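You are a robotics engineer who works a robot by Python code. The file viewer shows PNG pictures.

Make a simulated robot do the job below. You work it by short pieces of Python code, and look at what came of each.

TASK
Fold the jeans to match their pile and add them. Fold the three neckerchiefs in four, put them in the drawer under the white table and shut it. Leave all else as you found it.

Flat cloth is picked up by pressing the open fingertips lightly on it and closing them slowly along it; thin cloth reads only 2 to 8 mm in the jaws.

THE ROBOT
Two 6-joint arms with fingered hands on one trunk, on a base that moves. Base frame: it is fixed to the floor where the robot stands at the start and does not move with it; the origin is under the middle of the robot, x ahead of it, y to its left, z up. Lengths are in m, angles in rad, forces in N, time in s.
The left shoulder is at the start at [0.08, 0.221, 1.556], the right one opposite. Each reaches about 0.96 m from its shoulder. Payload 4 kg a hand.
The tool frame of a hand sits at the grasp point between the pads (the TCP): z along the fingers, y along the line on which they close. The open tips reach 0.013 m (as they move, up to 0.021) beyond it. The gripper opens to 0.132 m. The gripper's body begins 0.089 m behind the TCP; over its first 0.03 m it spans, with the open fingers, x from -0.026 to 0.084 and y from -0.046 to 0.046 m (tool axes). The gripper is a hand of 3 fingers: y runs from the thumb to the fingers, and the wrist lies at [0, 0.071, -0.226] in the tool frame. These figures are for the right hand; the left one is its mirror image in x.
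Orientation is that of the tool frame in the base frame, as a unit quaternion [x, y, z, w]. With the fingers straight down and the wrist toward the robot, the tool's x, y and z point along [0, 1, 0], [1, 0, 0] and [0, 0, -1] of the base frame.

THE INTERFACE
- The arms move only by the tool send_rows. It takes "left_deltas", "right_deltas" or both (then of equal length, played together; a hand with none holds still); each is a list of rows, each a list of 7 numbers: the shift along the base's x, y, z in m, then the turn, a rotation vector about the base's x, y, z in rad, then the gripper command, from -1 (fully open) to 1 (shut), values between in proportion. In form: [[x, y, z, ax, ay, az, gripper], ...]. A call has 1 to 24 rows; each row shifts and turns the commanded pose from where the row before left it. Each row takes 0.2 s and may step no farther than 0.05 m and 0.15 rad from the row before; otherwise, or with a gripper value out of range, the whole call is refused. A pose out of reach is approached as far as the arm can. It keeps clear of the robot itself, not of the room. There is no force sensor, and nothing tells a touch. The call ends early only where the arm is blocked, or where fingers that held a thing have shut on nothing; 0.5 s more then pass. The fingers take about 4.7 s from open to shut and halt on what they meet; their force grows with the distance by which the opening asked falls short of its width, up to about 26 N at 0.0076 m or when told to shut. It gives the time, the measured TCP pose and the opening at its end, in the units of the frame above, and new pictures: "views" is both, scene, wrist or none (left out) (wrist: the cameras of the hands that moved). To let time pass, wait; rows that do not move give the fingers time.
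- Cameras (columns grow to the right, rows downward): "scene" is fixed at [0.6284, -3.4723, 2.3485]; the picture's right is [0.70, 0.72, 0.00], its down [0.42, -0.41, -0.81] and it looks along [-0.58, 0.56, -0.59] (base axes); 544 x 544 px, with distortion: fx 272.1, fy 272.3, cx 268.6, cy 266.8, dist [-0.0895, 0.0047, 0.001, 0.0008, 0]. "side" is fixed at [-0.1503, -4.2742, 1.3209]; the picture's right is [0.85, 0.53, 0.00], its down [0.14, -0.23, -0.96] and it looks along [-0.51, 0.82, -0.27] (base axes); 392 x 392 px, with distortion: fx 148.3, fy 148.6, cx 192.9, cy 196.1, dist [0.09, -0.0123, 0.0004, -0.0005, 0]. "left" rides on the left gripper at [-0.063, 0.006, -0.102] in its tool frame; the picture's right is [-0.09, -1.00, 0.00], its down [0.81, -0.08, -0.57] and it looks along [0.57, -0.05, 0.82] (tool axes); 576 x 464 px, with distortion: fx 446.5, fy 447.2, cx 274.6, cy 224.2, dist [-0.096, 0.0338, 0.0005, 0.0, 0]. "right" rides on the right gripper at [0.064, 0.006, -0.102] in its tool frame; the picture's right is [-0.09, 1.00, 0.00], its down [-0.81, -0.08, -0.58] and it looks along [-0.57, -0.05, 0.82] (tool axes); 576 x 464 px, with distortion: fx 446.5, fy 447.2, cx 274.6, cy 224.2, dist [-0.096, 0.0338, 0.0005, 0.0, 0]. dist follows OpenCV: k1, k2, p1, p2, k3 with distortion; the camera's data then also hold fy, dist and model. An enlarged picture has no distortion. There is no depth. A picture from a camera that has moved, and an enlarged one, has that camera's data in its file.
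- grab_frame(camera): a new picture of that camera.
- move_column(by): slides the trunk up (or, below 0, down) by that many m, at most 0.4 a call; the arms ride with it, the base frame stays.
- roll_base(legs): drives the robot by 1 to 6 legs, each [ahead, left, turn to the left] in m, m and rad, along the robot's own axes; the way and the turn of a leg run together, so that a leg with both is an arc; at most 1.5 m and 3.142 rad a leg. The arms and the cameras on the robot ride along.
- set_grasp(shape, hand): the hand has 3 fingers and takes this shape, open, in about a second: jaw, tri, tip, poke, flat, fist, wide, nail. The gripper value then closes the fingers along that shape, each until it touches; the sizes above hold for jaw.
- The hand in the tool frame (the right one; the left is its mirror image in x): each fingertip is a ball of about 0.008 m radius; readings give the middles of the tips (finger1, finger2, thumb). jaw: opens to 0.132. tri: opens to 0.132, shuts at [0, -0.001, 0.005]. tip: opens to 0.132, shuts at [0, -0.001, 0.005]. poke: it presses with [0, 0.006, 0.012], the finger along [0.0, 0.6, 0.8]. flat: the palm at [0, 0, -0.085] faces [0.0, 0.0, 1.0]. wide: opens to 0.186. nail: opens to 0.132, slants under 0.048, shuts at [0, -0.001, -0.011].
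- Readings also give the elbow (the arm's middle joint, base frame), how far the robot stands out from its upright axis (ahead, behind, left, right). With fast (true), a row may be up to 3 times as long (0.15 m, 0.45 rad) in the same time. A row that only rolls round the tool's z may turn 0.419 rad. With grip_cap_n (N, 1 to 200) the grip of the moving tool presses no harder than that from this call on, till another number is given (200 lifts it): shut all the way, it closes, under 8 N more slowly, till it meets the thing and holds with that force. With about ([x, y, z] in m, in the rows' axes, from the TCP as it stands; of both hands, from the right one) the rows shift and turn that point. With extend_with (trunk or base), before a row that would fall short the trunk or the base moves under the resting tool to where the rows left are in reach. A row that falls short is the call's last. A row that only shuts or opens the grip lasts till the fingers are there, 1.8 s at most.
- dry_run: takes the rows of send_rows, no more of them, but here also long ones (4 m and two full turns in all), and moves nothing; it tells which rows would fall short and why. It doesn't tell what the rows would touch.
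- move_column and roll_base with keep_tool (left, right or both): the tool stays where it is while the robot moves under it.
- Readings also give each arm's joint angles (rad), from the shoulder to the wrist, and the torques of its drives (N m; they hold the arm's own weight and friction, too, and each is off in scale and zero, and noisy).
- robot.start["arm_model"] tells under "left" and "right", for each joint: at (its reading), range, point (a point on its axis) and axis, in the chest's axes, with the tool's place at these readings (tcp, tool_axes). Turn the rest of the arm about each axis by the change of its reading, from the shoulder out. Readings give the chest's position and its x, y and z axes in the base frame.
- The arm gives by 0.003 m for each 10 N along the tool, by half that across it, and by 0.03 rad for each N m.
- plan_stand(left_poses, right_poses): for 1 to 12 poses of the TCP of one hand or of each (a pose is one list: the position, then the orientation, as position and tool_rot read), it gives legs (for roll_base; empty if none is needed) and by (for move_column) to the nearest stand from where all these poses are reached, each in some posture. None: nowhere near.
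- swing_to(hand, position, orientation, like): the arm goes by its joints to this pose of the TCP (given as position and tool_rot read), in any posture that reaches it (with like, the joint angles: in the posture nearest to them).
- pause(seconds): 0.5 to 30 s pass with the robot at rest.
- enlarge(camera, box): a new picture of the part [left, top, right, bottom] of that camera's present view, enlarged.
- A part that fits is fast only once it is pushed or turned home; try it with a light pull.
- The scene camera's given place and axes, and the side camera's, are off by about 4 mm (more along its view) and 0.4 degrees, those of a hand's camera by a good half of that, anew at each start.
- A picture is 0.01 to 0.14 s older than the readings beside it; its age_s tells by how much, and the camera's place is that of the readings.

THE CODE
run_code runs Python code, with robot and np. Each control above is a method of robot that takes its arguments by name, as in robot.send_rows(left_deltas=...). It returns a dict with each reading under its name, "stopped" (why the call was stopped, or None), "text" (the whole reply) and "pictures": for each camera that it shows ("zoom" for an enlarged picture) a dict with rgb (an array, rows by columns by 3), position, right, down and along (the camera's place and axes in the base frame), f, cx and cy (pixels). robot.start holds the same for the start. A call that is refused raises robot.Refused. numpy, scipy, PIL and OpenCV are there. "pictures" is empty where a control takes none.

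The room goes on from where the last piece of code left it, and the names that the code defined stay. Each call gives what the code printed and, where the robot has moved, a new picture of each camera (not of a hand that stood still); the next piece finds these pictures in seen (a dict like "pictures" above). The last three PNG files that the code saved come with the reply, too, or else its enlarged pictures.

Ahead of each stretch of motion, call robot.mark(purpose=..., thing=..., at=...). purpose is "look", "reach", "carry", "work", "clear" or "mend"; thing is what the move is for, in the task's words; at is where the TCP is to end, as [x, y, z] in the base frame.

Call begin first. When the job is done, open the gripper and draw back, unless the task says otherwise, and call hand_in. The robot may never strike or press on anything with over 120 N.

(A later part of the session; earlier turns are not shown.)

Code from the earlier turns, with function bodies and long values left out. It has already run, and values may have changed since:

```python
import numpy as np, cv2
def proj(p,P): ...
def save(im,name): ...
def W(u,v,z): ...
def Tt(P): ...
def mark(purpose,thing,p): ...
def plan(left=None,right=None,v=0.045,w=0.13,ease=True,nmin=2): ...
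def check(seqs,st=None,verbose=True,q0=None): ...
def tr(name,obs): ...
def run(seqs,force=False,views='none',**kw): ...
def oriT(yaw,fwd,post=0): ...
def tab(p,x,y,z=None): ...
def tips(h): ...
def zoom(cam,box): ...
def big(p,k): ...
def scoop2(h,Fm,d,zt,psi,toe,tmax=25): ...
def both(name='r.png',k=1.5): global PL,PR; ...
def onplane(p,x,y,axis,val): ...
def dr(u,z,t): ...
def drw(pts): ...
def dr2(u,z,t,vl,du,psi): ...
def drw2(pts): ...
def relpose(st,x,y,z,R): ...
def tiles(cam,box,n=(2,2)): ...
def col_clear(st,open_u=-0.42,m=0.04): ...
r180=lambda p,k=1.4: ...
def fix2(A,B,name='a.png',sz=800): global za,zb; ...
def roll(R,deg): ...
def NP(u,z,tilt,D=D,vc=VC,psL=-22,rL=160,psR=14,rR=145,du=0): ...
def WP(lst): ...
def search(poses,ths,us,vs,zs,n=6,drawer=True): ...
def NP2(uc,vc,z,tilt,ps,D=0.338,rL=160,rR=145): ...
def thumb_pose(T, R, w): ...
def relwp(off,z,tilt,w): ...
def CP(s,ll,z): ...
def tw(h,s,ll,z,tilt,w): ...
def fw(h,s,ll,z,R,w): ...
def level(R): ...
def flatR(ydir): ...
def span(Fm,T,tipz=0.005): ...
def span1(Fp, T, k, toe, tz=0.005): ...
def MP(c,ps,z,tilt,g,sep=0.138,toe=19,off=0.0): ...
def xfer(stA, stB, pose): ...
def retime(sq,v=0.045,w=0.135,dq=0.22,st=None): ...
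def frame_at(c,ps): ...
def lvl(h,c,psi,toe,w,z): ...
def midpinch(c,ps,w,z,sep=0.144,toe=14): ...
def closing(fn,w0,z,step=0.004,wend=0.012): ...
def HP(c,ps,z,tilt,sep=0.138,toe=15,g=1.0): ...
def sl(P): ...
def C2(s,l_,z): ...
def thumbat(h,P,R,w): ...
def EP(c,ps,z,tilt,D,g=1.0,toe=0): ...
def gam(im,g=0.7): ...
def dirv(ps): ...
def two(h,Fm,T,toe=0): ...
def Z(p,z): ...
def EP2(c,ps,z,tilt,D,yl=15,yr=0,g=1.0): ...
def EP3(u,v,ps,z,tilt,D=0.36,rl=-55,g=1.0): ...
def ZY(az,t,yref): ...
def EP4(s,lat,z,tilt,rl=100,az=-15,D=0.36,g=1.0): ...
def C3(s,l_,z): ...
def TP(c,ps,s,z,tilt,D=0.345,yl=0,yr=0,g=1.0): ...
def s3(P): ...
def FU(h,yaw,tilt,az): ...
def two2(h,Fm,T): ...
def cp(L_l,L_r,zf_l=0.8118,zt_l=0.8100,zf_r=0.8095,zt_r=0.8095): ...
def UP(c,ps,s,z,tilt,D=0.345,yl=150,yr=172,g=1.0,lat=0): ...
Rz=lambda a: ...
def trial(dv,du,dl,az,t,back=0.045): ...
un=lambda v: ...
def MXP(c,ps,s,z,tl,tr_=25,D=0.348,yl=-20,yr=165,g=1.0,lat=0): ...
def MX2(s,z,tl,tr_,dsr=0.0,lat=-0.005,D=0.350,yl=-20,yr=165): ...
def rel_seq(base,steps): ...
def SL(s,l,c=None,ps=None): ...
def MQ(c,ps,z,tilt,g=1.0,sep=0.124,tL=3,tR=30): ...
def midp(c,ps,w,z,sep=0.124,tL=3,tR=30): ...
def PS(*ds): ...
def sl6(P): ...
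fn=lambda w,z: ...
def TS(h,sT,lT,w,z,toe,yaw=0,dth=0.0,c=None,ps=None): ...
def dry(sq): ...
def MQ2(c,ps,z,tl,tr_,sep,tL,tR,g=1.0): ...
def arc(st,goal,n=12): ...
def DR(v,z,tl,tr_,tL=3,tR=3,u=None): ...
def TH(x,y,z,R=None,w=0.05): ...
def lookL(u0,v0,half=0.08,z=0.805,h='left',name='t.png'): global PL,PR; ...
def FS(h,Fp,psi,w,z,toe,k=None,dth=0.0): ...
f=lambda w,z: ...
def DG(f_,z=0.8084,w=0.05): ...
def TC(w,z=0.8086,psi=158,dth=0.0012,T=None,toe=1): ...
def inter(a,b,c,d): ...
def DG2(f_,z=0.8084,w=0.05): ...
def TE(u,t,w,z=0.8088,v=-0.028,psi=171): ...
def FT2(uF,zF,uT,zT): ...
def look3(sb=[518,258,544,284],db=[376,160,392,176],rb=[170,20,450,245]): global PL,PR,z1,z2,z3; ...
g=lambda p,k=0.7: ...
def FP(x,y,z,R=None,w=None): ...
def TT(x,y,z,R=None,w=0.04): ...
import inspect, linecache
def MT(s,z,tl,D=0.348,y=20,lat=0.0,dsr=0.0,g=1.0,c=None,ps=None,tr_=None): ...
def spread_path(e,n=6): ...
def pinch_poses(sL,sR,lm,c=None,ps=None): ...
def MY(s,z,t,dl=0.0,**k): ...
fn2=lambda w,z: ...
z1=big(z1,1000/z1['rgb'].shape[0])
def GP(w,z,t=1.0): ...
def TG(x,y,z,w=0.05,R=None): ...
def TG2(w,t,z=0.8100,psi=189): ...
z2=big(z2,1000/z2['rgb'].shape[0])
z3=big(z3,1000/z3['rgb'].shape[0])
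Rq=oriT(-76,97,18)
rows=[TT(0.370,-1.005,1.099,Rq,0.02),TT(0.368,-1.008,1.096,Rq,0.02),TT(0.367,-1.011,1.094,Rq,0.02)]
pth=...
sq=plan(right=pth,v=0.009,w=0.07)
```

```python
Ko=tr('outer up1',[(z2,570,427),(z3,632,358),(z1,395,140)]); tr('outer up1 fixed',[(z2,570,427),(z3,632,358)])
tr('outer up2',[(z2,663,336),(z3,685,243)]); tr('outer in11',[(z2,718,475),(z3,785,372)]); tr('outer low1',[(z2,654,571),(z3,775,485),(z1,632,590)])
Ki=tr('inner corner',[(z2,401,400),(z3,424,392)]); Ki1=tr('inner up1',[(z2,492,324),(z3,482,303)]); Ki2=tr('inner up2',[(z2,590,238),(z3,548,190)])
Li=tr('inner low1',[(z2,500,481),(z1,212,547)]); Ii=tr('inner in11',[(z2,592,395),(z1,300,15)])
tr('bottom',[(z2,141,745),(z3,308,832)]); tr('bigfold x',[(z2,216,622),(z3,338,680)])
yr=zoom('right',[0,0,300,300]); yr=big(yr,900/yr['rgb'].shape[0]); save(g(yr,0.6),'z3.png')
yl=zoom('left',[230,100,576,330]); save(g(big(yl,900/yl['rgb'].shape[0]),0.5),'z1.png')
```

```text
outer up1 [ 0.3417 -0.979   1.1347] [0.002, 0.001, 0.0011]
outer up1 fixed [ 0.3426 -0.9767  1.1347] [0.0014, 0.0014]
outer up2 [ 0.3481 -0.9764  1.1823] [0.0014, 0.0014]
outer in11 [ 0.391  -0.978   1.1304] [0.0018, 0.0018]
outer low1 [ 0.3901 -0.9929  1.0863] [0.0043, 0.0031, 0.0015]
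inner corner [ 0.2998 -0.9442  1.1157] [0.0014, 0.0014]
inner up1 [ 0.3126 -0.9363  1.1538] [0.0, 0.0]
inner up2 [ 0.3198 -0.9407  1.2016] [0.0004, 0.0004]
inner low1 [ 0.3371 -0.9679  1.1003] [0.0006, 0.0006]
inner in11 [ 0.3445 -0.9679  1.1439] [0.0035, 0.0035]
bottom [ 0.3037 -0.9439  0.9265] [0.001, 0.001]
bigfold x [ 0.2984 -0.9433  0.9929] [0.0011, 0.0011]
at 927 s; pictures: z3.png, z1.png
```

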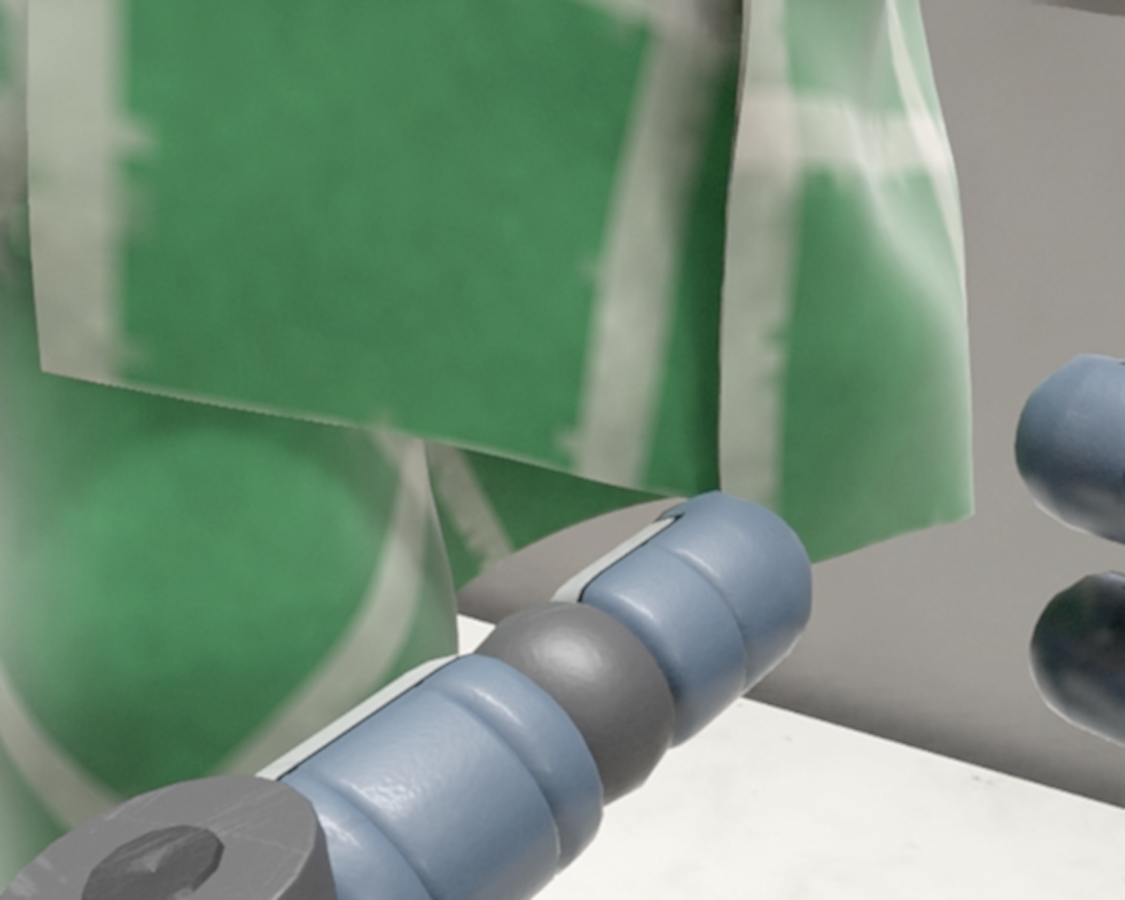

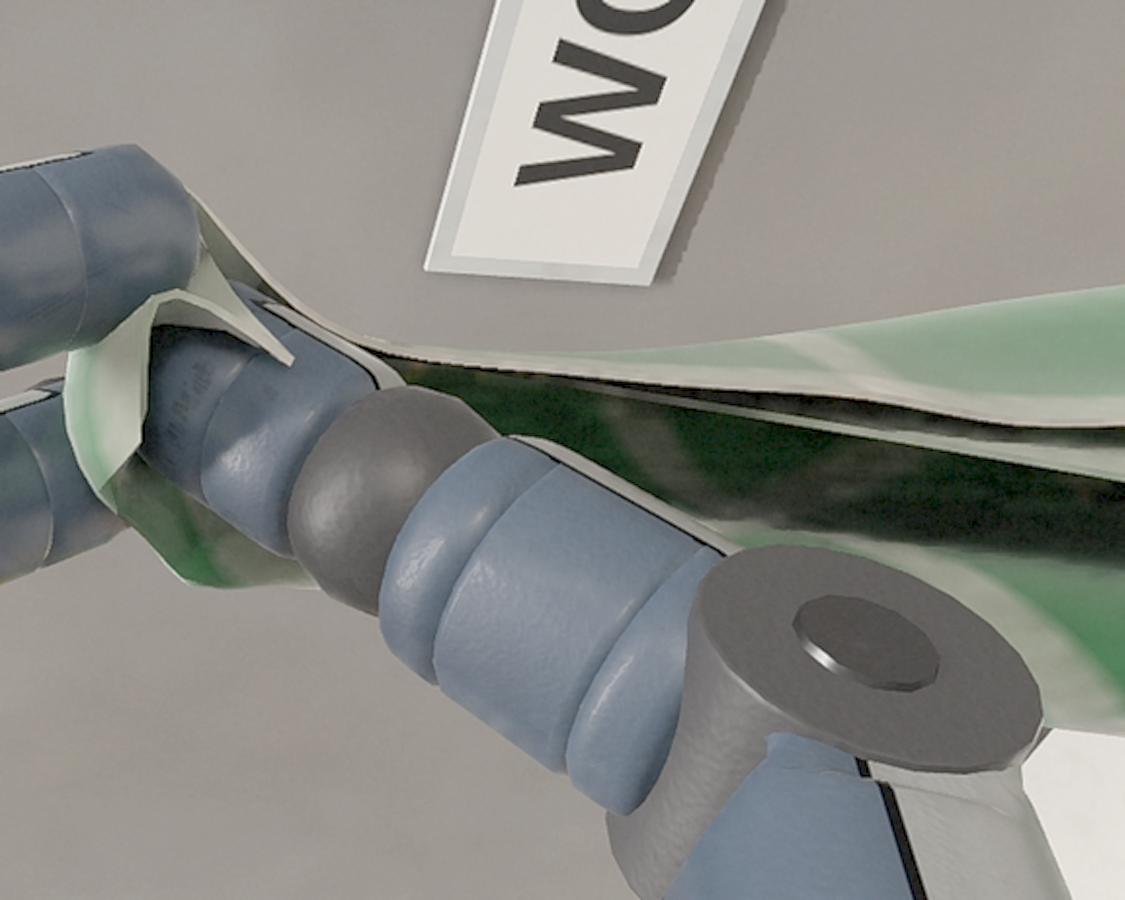

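```python
for P in ([0.341,-0.985,1.088],[0.341,-0.982,1.088],[0.342,-0.980,1.088],[0.3425,-0.979,1.11]): print(P,proj(z1,W(*P)).round())
print(proj(z1,W(*tips('right')[2])).round())
rows=[TT(0.335,-0.979,1.091,Rq,0.02),TT(0.338,-0.9745,1.0905,Rq,0.02),TT(0.344,-0.9735,1.0905,Rq,0.02),TT(0.350,-0.9745,1.0905,Rq,0.02),TT(0.353,-0.979,1.0905,Rq,0.02),TT(0.354,-0.985,1.091,Rq,0.02),TT(0.355,-0.992,1.092,Rq,0.02),TT(0.356,-0.999,1.093,Rq,0.02)]
mark('reach','green neckerchief: second corner',[0.365,-1.012,1.10])
r=run({'right':rows},grip_cap_n=12); print(np.round(tips('right'),4))
look3(sb=[520,252,544,276],db=[376,157,392,173],rb=[110,30,430,290])
```

```text
[0.341, -0.985, 1.088] [402. 704.]
[0.341, -0.982, 1.088] [371. 696.]
[0.342, -0.98, 1.088] [355. 686.]
[0.3425, -0.979, 1.11] [367. 443.]
[342. 696.]
[[ 0.3643 -1.0306  1.1138]
 [ 0.369  -1.0349  1.0904]
 [ 0.355  -0.9979  1.0925]]
at 929 s; pictures: scene, right, side, z2.png, z1.png
```

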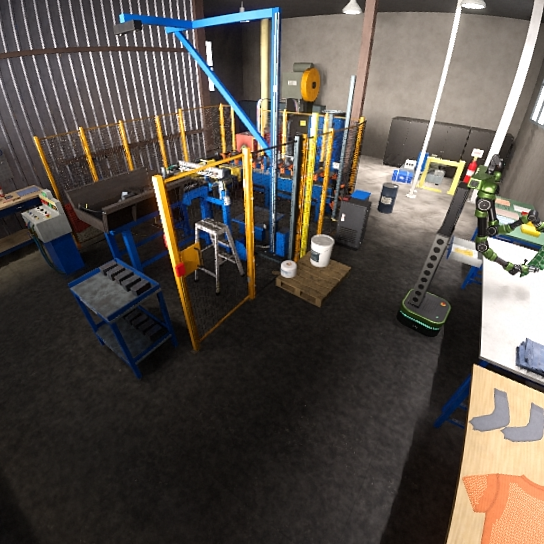

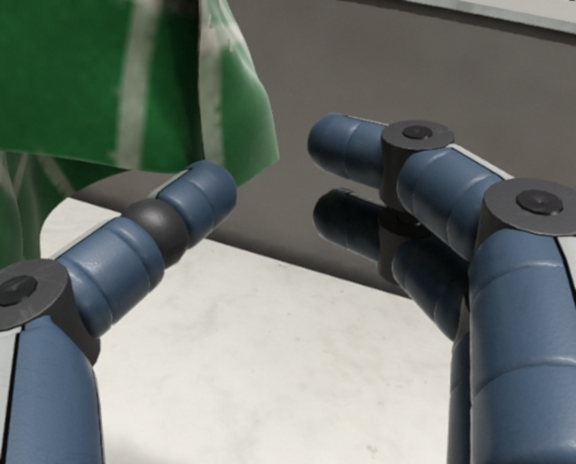

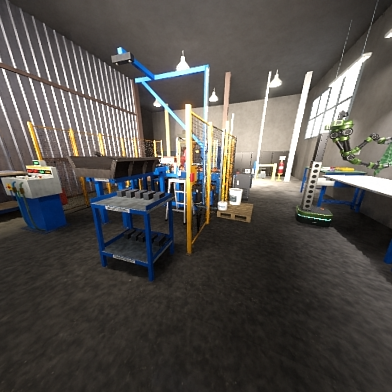

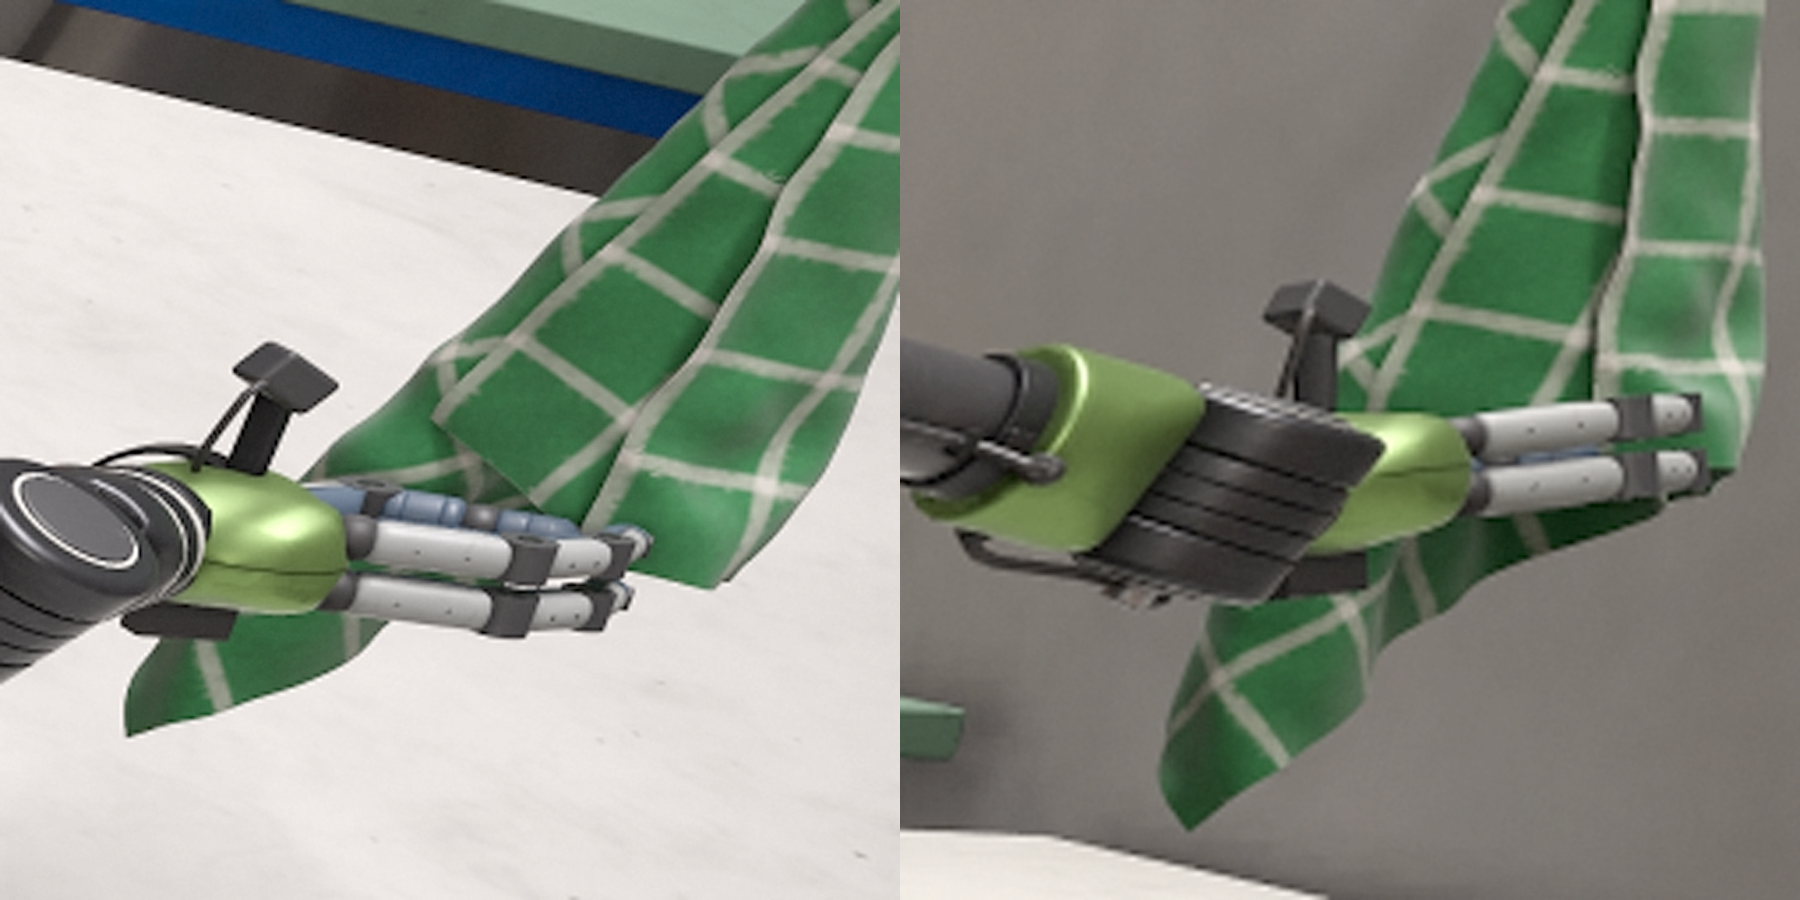

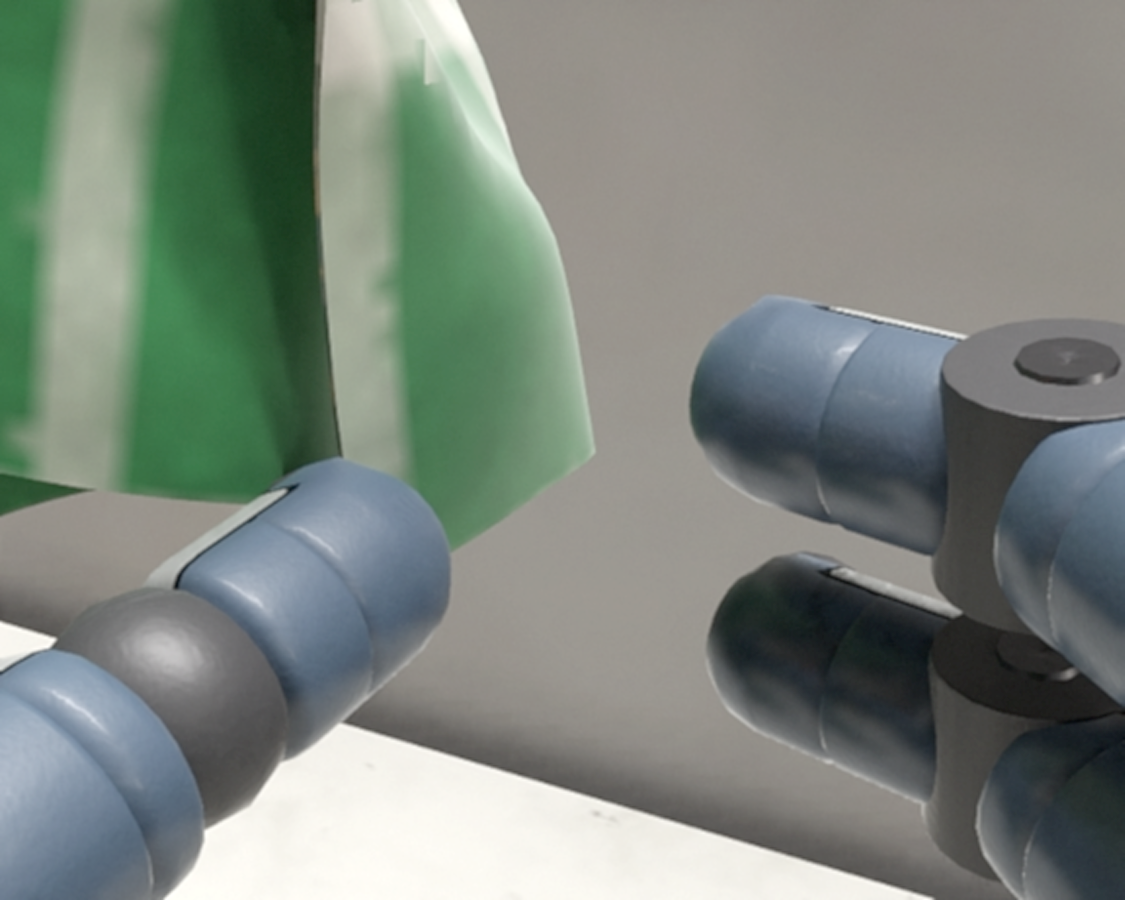

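```python
Rq2=oriT(-84,100,28)
mark('mend','green neckerchief: second corner',[0.325,-0.975,1.078])
pth=[TT(0.338,-0.987,1.088,oriT(-80,98,23),0.02),TT(0.322,-0.978,1.078,Rq2,0.02)]
sq=plan(right=pth,v=0.008,w=0.05); check(sq)
r=run(sq,grip_cap_n=12); print(np.round(tips('right'),4))
```

```text
check right rows 7 margin 0.44 at row 6 joint 2 wrist 0.98 elbow z 1.22 dq 0.06 q_end [-0.15  0.32  0.79  1.82 -1.24 -0.71]
[[ 0.3367 -1.0103  1.095 ]
 [ 0.3417 -1.0101  1.0713]
 [ 0.3208 -0.9773  1.0786]]
at 931 s; pictures: scene, right, side
```

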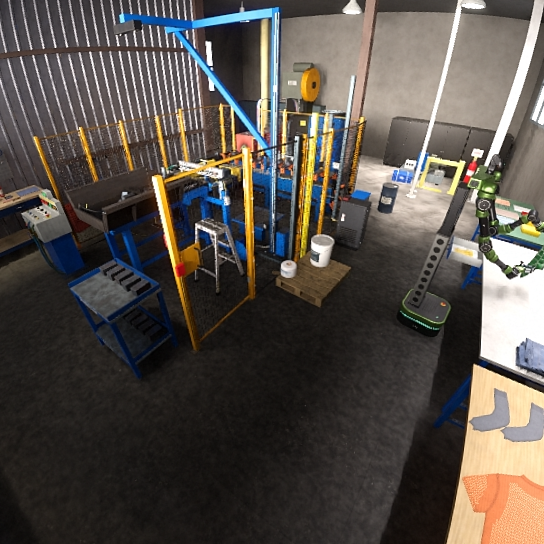

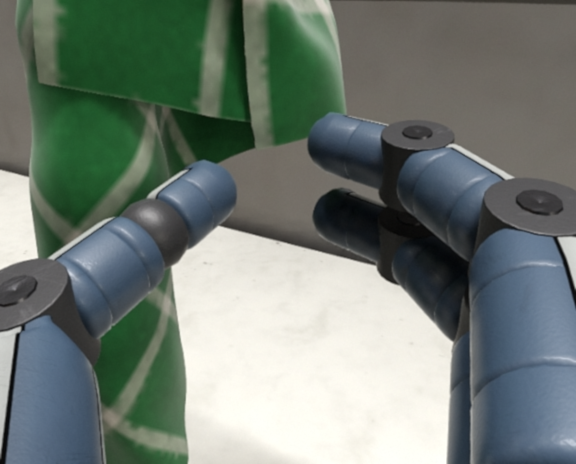

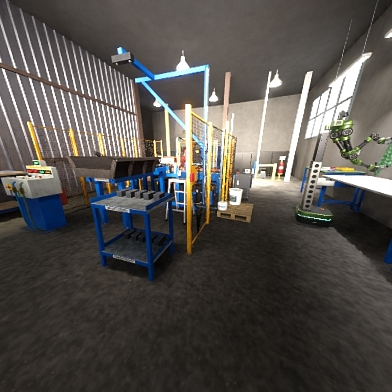

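```python
look3(sb=[520,252,544,276],db=[376,157,392,173],rb=[90,0,390,240])
```

```text
at 931 s; pictures: z2.png, z1.png
```

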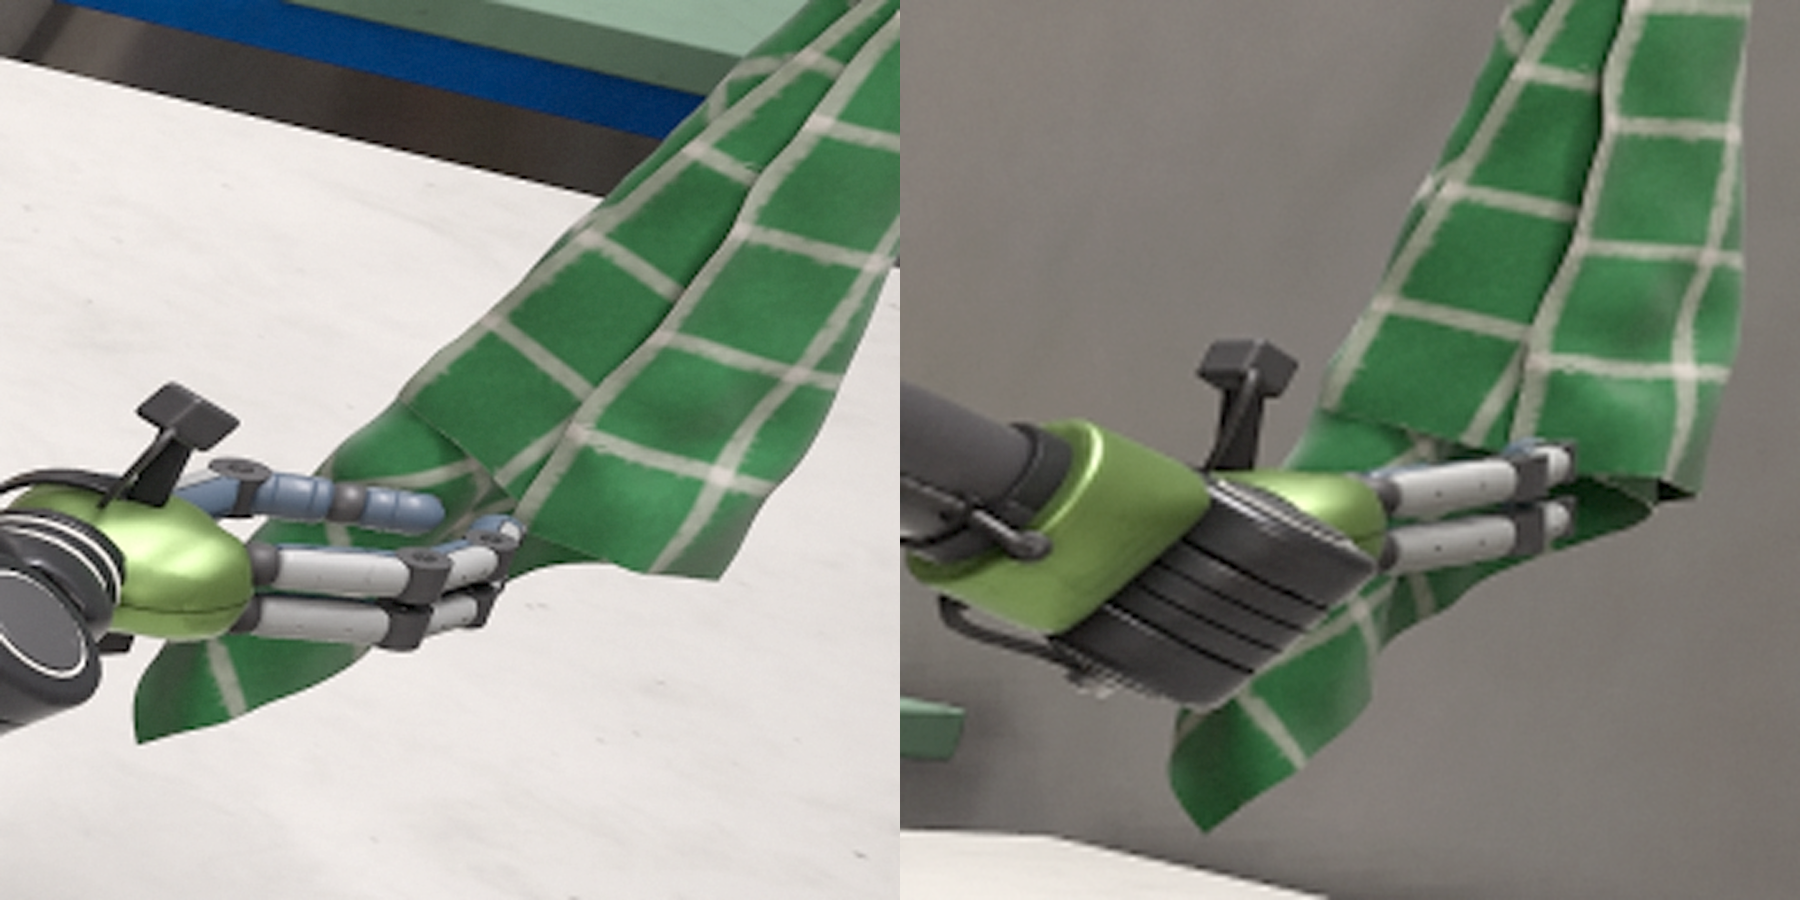

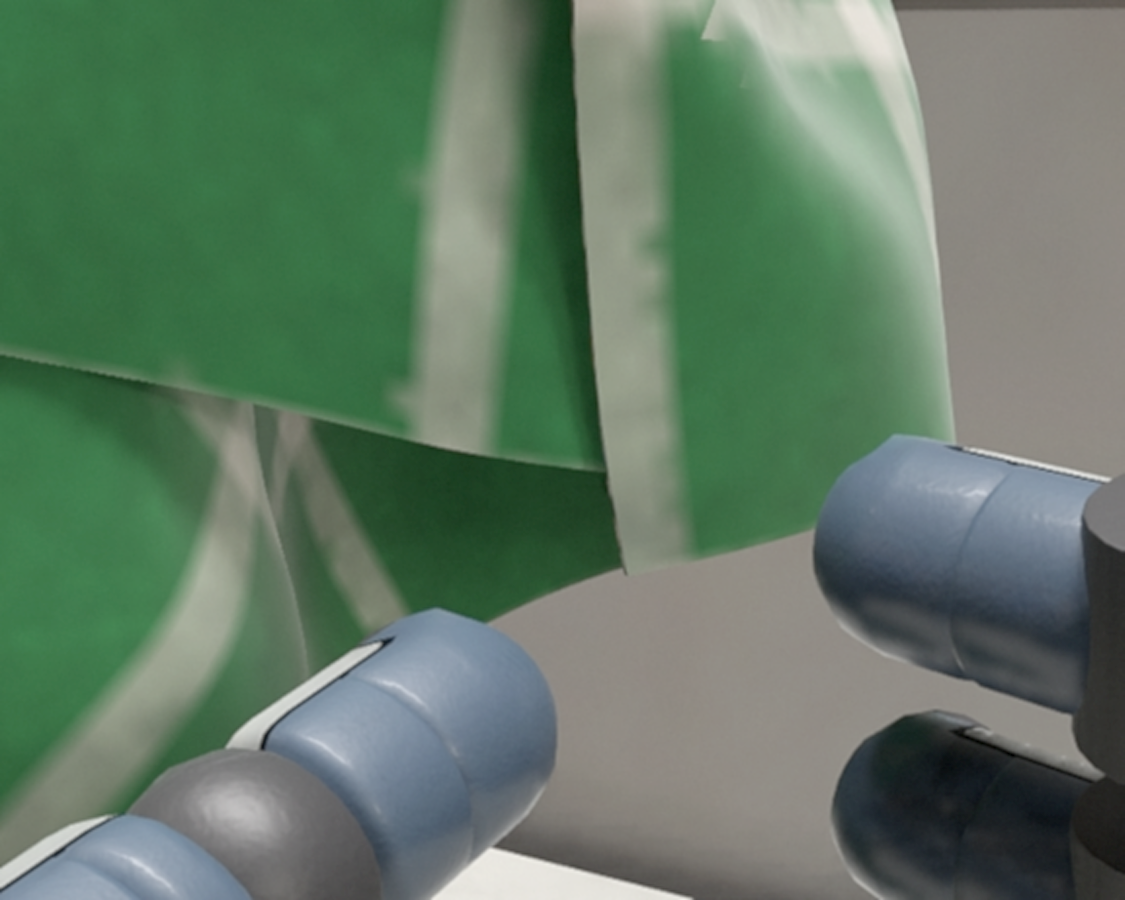

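```python
def ray(p,x,y):
    C=Tt(p['position']); d=tab(p,x,y,C[2]-0.1)-C; return C,d/np.linalg.norm(d)
C0,d0=ray(z1,625,574)
for t in np.arange(0.125,0.165,0.005):
    P=C0+t*d0; print(P.round(4),proj(yr,W(*P)).round(),proj(z2,W(*P)).round(),proj(z3,W(*P)).round())
tr('inner low1',[(z1,452,448),(yr,607,477)]); tr('inner low1',[(z1,452,448),(yr,607,477),(z2,500,481),(z3,577,440)])
tr('notch',[(z1,652,250),(yr,772,342)])
print(proj(z1,W(*tips('right')[2])).round(),proj(z1,W(*tips('right')[0])).round())
C1,d1=ray(z1,605,470)
for t in np.arange(0.135,0.18,0.008):
    P=C1+t*d1; print('inner',P.round(4),proj(yr,W(*P)).round(),proj(z2,W(*P)).round(),proj(z3,W(*P)).round())
C2,d2=ray(z1,812,528)
for t in np.arange(0.14,0.19,0.008):
    P=C2+t*d2; print('outer low',P.round(4),proj(yr,W(*P)).round(),proj(z2,W(*P)).round())
```

```text
Traceback (most recent call last):
  File "code89", line 2, in tab
    def tab(p,x,y,z=None): return Tt(onz(p,x,y,ZT if z is None else z))
                                     ~~~^^^^^^^^^^^^^^^^^^^^^^^^^^^^^^
  File "code2", line 12, in onz
    o,d=ray(p,u,v); return o+d*(z-o[2])/d[2]
        ~~~^^^^^^^
  File "code416", line 2, in ray
    C=Tt(p['position']); d=tab(p,x,y,C[2]-0.1)-C; return C,d/np.linalg.norm(d)
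                           ~~~^^^^^^^^^^^^^^^^
  File "code89", line 2, in tab
    def tab(p,x,y,z=None): return Tt(onz(p,x,y,ZT if z is None else z))
                                     ~~~^^^^^^^^^^^^^^^^^^^^^^^^^^^^^^
RecursionError: maximum recursion depth exceeded
at 931 s; pictures: none, as the robot has not moved
```

```python
import ast
srcs=[]
for k in sorted([k for k in linecache.cache if k.startswith('code') and k[4:].isdigit()],key=lambda s:int(s[4:])):
    s_=''.join(linecache.cache[k][2])
    if 'def ray(' in s_ and int(k[4:])<416:
        try:
            for nd in ast.parse(s_).body:
                if isinstance(nd,ast.FunctionDef) and nd.name=='ray': srcs.append((k,ast.get_source_segment(s_,nd)))
        except Exception as e: print(k,e)
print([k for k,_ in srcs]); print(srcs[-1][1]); exec(srcs[-1][1],globals())
def rayT(p,x,y):
    C=Tt(p['position']); d=tab(p,x,y,C[2]-0.1)-C; return C,d/np.linalg.norm(d)
C0,d0=rayT(z1,625,574)
for t in np.arange(0.125,0.165,0.005):
    P=C0+t*d0; print(P.round(4),proj(yr,W(*P)).round(),proj(z2,W(*P)).round(),proj(z3,W(*P)).round())
tr('inner low1',[(z1,452,448),(yr,607,477)]); tr('inner low1',[(z1,452,448),(yr,607,477),(z2,500,481),(z3,577,440)])
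tr('notch',[(z1,652,250),(yr,772,342)])
print(proj(z1,W(*tips('right')[2])).round(),proj(z1,W(*tips('right')[0])).round())
C1,d1=rayT(z1,605,470)
for t in np.arange(0.135,0.18,0.008):
    P=C1+t*d1; print('inner',P.round(4),proj(yr,W(*P)).round(),proj(z2,W(*P)).round(),proj(z3,W(*P)).round())
C2,d2=rayT(z1,812,528)
for t in np.arange(0.14,0.19,0.008):
    P=C2+t*d2; print('outer low',P.round(4),proj(yr,W(*P)).round(),proj(z2,W(*P)).round())
```

```text
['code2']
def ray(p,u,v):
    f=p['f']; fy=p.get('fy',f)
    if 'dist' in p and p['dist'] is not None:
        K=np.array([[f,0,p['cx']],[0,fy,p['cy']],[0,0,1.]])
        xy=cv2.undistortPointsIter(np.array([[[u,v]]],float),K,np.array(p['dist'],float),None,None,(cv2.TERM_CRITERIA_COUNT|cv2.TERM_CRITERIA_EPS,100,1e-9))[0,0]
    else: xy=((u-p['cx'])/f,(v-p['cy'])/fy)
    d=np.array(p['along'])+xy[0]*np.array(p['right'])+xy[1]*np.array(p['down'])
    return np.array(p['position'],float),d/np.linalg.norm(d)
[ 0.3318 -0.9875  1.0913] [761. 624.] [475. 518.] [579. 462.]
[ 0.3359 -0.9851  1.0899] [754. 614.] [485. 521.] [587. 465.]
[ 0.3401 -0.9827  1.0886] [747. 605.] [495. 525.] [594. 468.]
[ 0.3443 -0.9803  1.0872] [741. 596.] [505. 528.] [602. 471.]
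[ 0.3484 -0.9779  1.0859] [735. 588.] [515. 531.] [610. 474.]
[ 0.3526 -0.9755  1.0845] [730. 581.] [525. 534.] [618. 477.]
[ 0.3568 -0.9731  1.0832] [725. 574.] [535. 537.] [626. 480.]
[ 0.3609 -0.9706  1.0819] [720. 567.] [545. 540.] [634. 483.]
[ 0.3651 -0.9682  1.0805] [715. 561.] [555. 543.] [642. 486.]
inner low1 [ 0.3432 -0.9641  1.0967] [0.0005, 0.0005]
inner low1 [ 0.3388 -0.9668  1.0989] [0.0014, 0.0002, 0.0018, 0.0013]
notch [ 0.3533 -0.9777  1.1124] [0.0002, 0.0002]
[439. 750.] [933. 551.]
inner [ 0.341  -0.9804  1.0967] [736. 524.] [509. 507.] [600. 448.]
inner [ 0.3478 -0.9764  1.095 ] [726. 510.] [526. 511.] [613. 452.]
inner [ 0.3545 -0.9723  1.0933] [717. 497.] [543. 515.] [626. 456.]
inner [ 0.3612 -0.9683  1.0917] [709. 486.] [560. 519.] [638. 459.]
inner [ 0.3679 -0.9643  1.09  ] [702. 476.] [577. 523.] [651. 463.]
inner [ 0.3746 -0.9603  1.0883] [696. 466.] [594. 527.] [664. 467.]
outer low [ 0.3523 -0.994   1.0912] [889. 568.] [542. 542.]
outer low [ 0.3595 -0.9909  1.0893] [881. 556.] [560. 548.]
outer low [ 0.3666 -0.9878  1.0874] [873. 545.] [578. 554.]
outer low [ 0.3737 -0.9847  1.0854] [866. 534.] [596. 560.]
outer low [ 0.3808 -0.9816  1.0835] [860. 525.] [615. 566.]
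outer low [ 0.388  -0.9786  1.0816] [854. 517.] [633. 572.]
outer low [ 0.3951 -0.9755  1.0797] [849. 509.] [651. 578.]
at 931 s; pictures: none, as the robot has not moved
```

```python
mark('reach','green neckerchief: second corner',[0.365,-1.012,1.10])
rows=[TT(0.329,-0.973,1.079,Rq2,0.02),TT(0.337,-0.969,1.080,Rq2,0.02),TT(0.345,-0.968,1.0808,Rq2,0.02),TT(0.353,-0.970,1.0812,Rq2,0.02),TT(0.359,-0.974,1.0815,Rq2,0.02),TT(0.361,-0.977,1.0818,Rq2,0.02)]
r=run({'right':rows},grip_cap_n=12); print(np.round(tips('right'),4))
look3(sb=[520,252,544,276],db=[376,157,392,173],rb=[110,60,370,270])
```

```text
[[ 0.3759 -1.0088  1.0974]
 [ 0.3809 -1.0085  1.0737]
 [ 0.36   -0.9757  1.0811]]
at 933 s; pictures: scene, right, side, z2.png, z1.png
```

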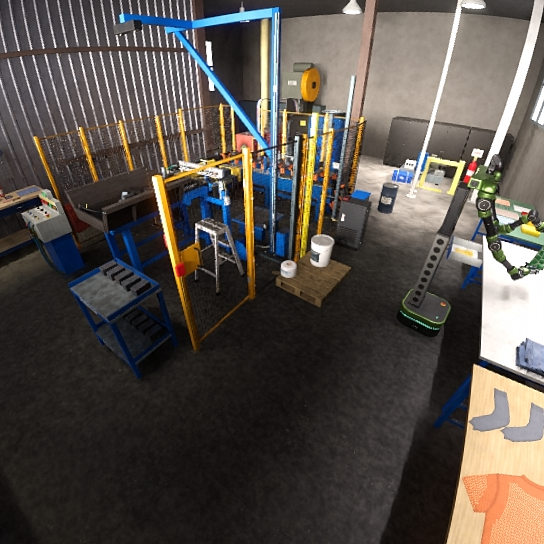

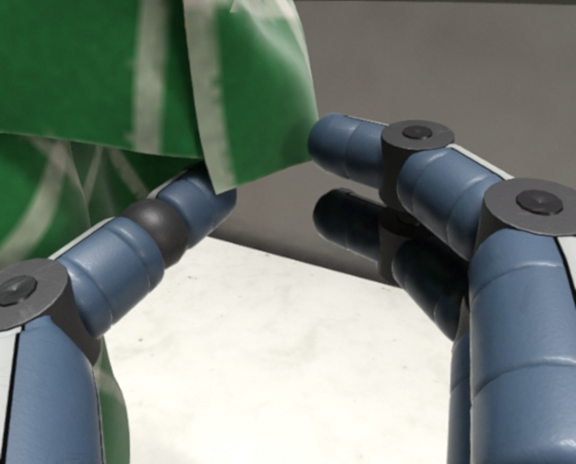

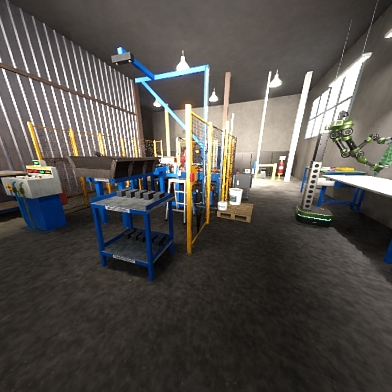

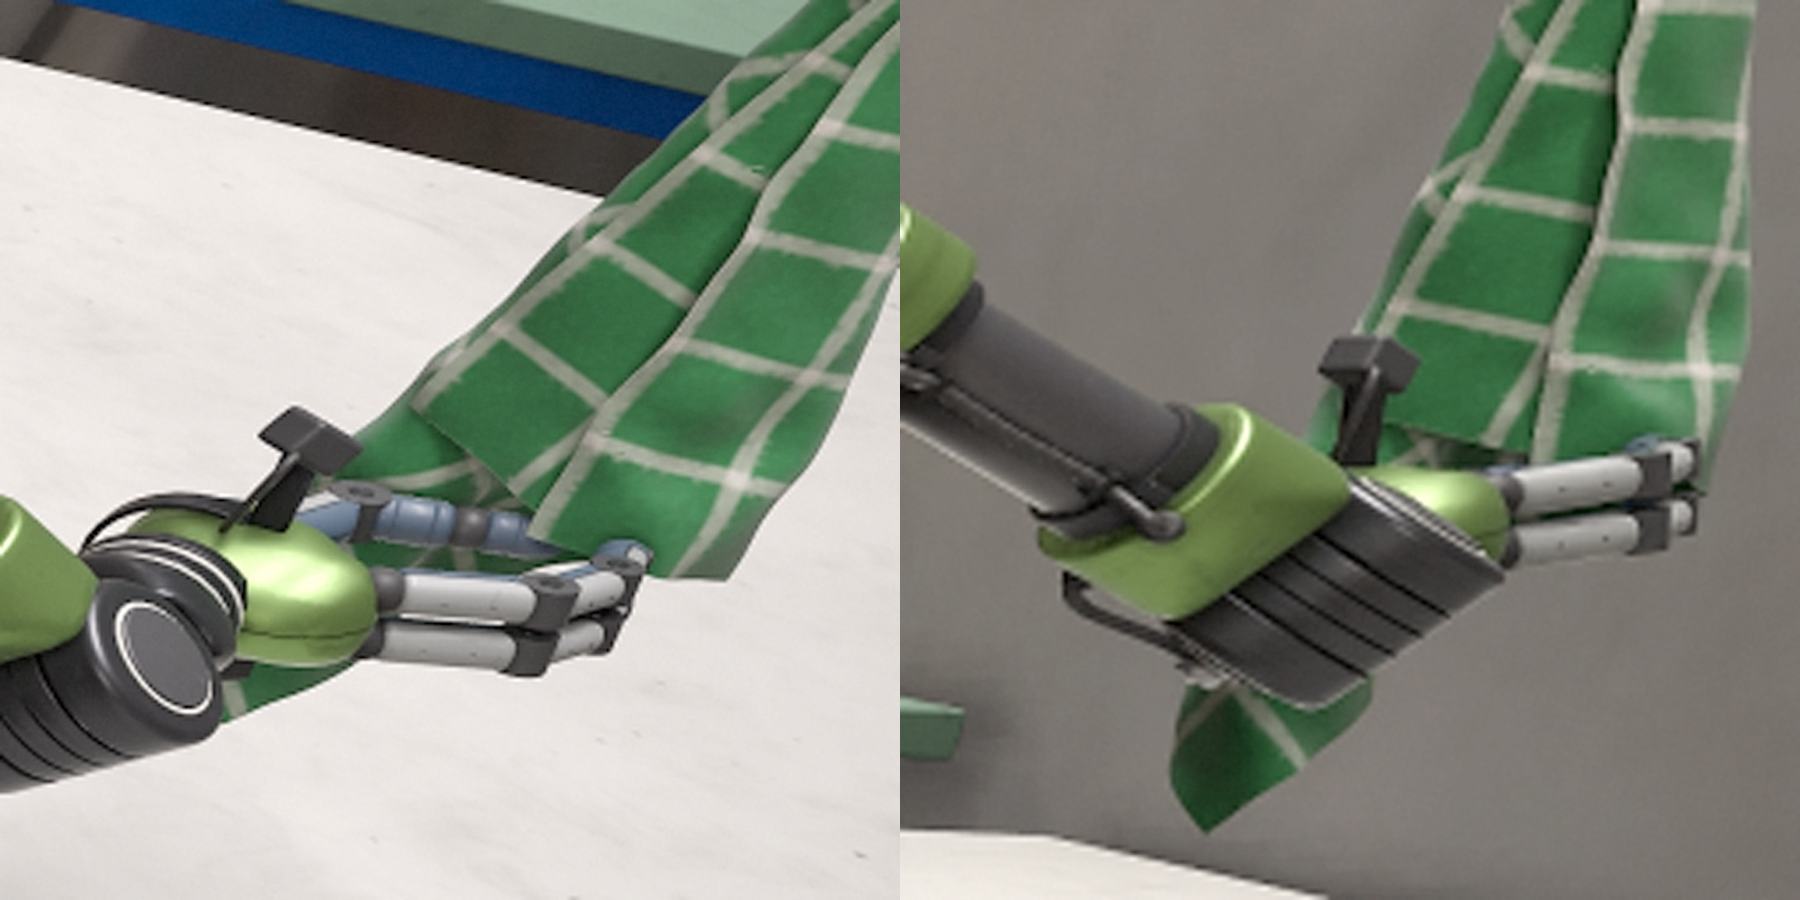

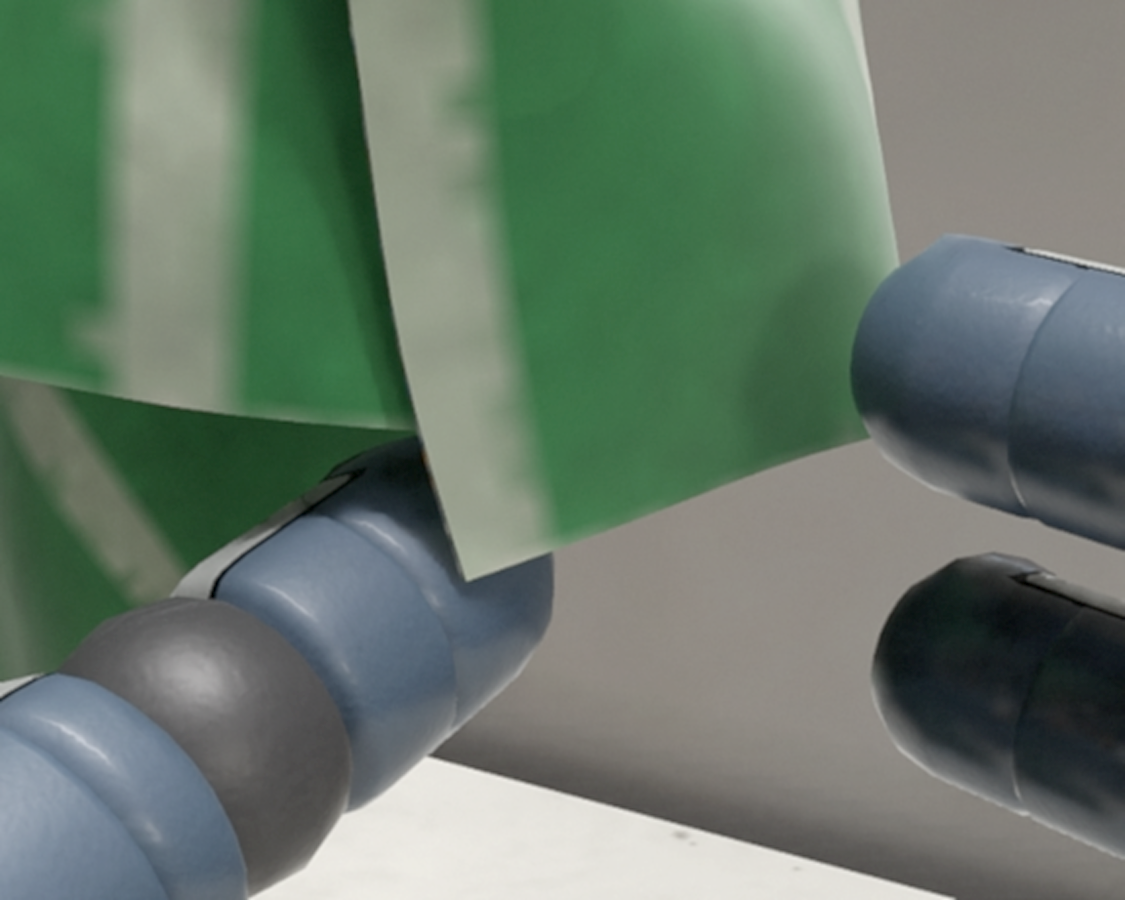

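```python
rows=[TT(0.3605,-0.981,1.0822,Rq2,0.02),TT(0.360,-0.986,1.0828,Rq2,0.02),TT(0.3595,-0.992,1.0838,Rq2,0.02),TT(0.359,-0.998,1.085,Rq2,0.02),TT(0.359,-1.004,1.0865,Rq2,0.02),TT(0.359,-1.009,1.088,Rq2,0.02)]
r=run({'right':rows},grip_cap_n=12); print(np.round(tips('right'),4))
look3(sb=[520,252,544,276],db=[376,157,392,173],rb=[110,60,370,270])
```

```text
[[ 0.3735 -1.0412  1.1037]
 [ 0.3785 -1.041   1.08  ]
 [ 0.3577 -1.0082  1.0873]]
at 934 s; pictures: scene, right, side, z2.png, z1.png
```

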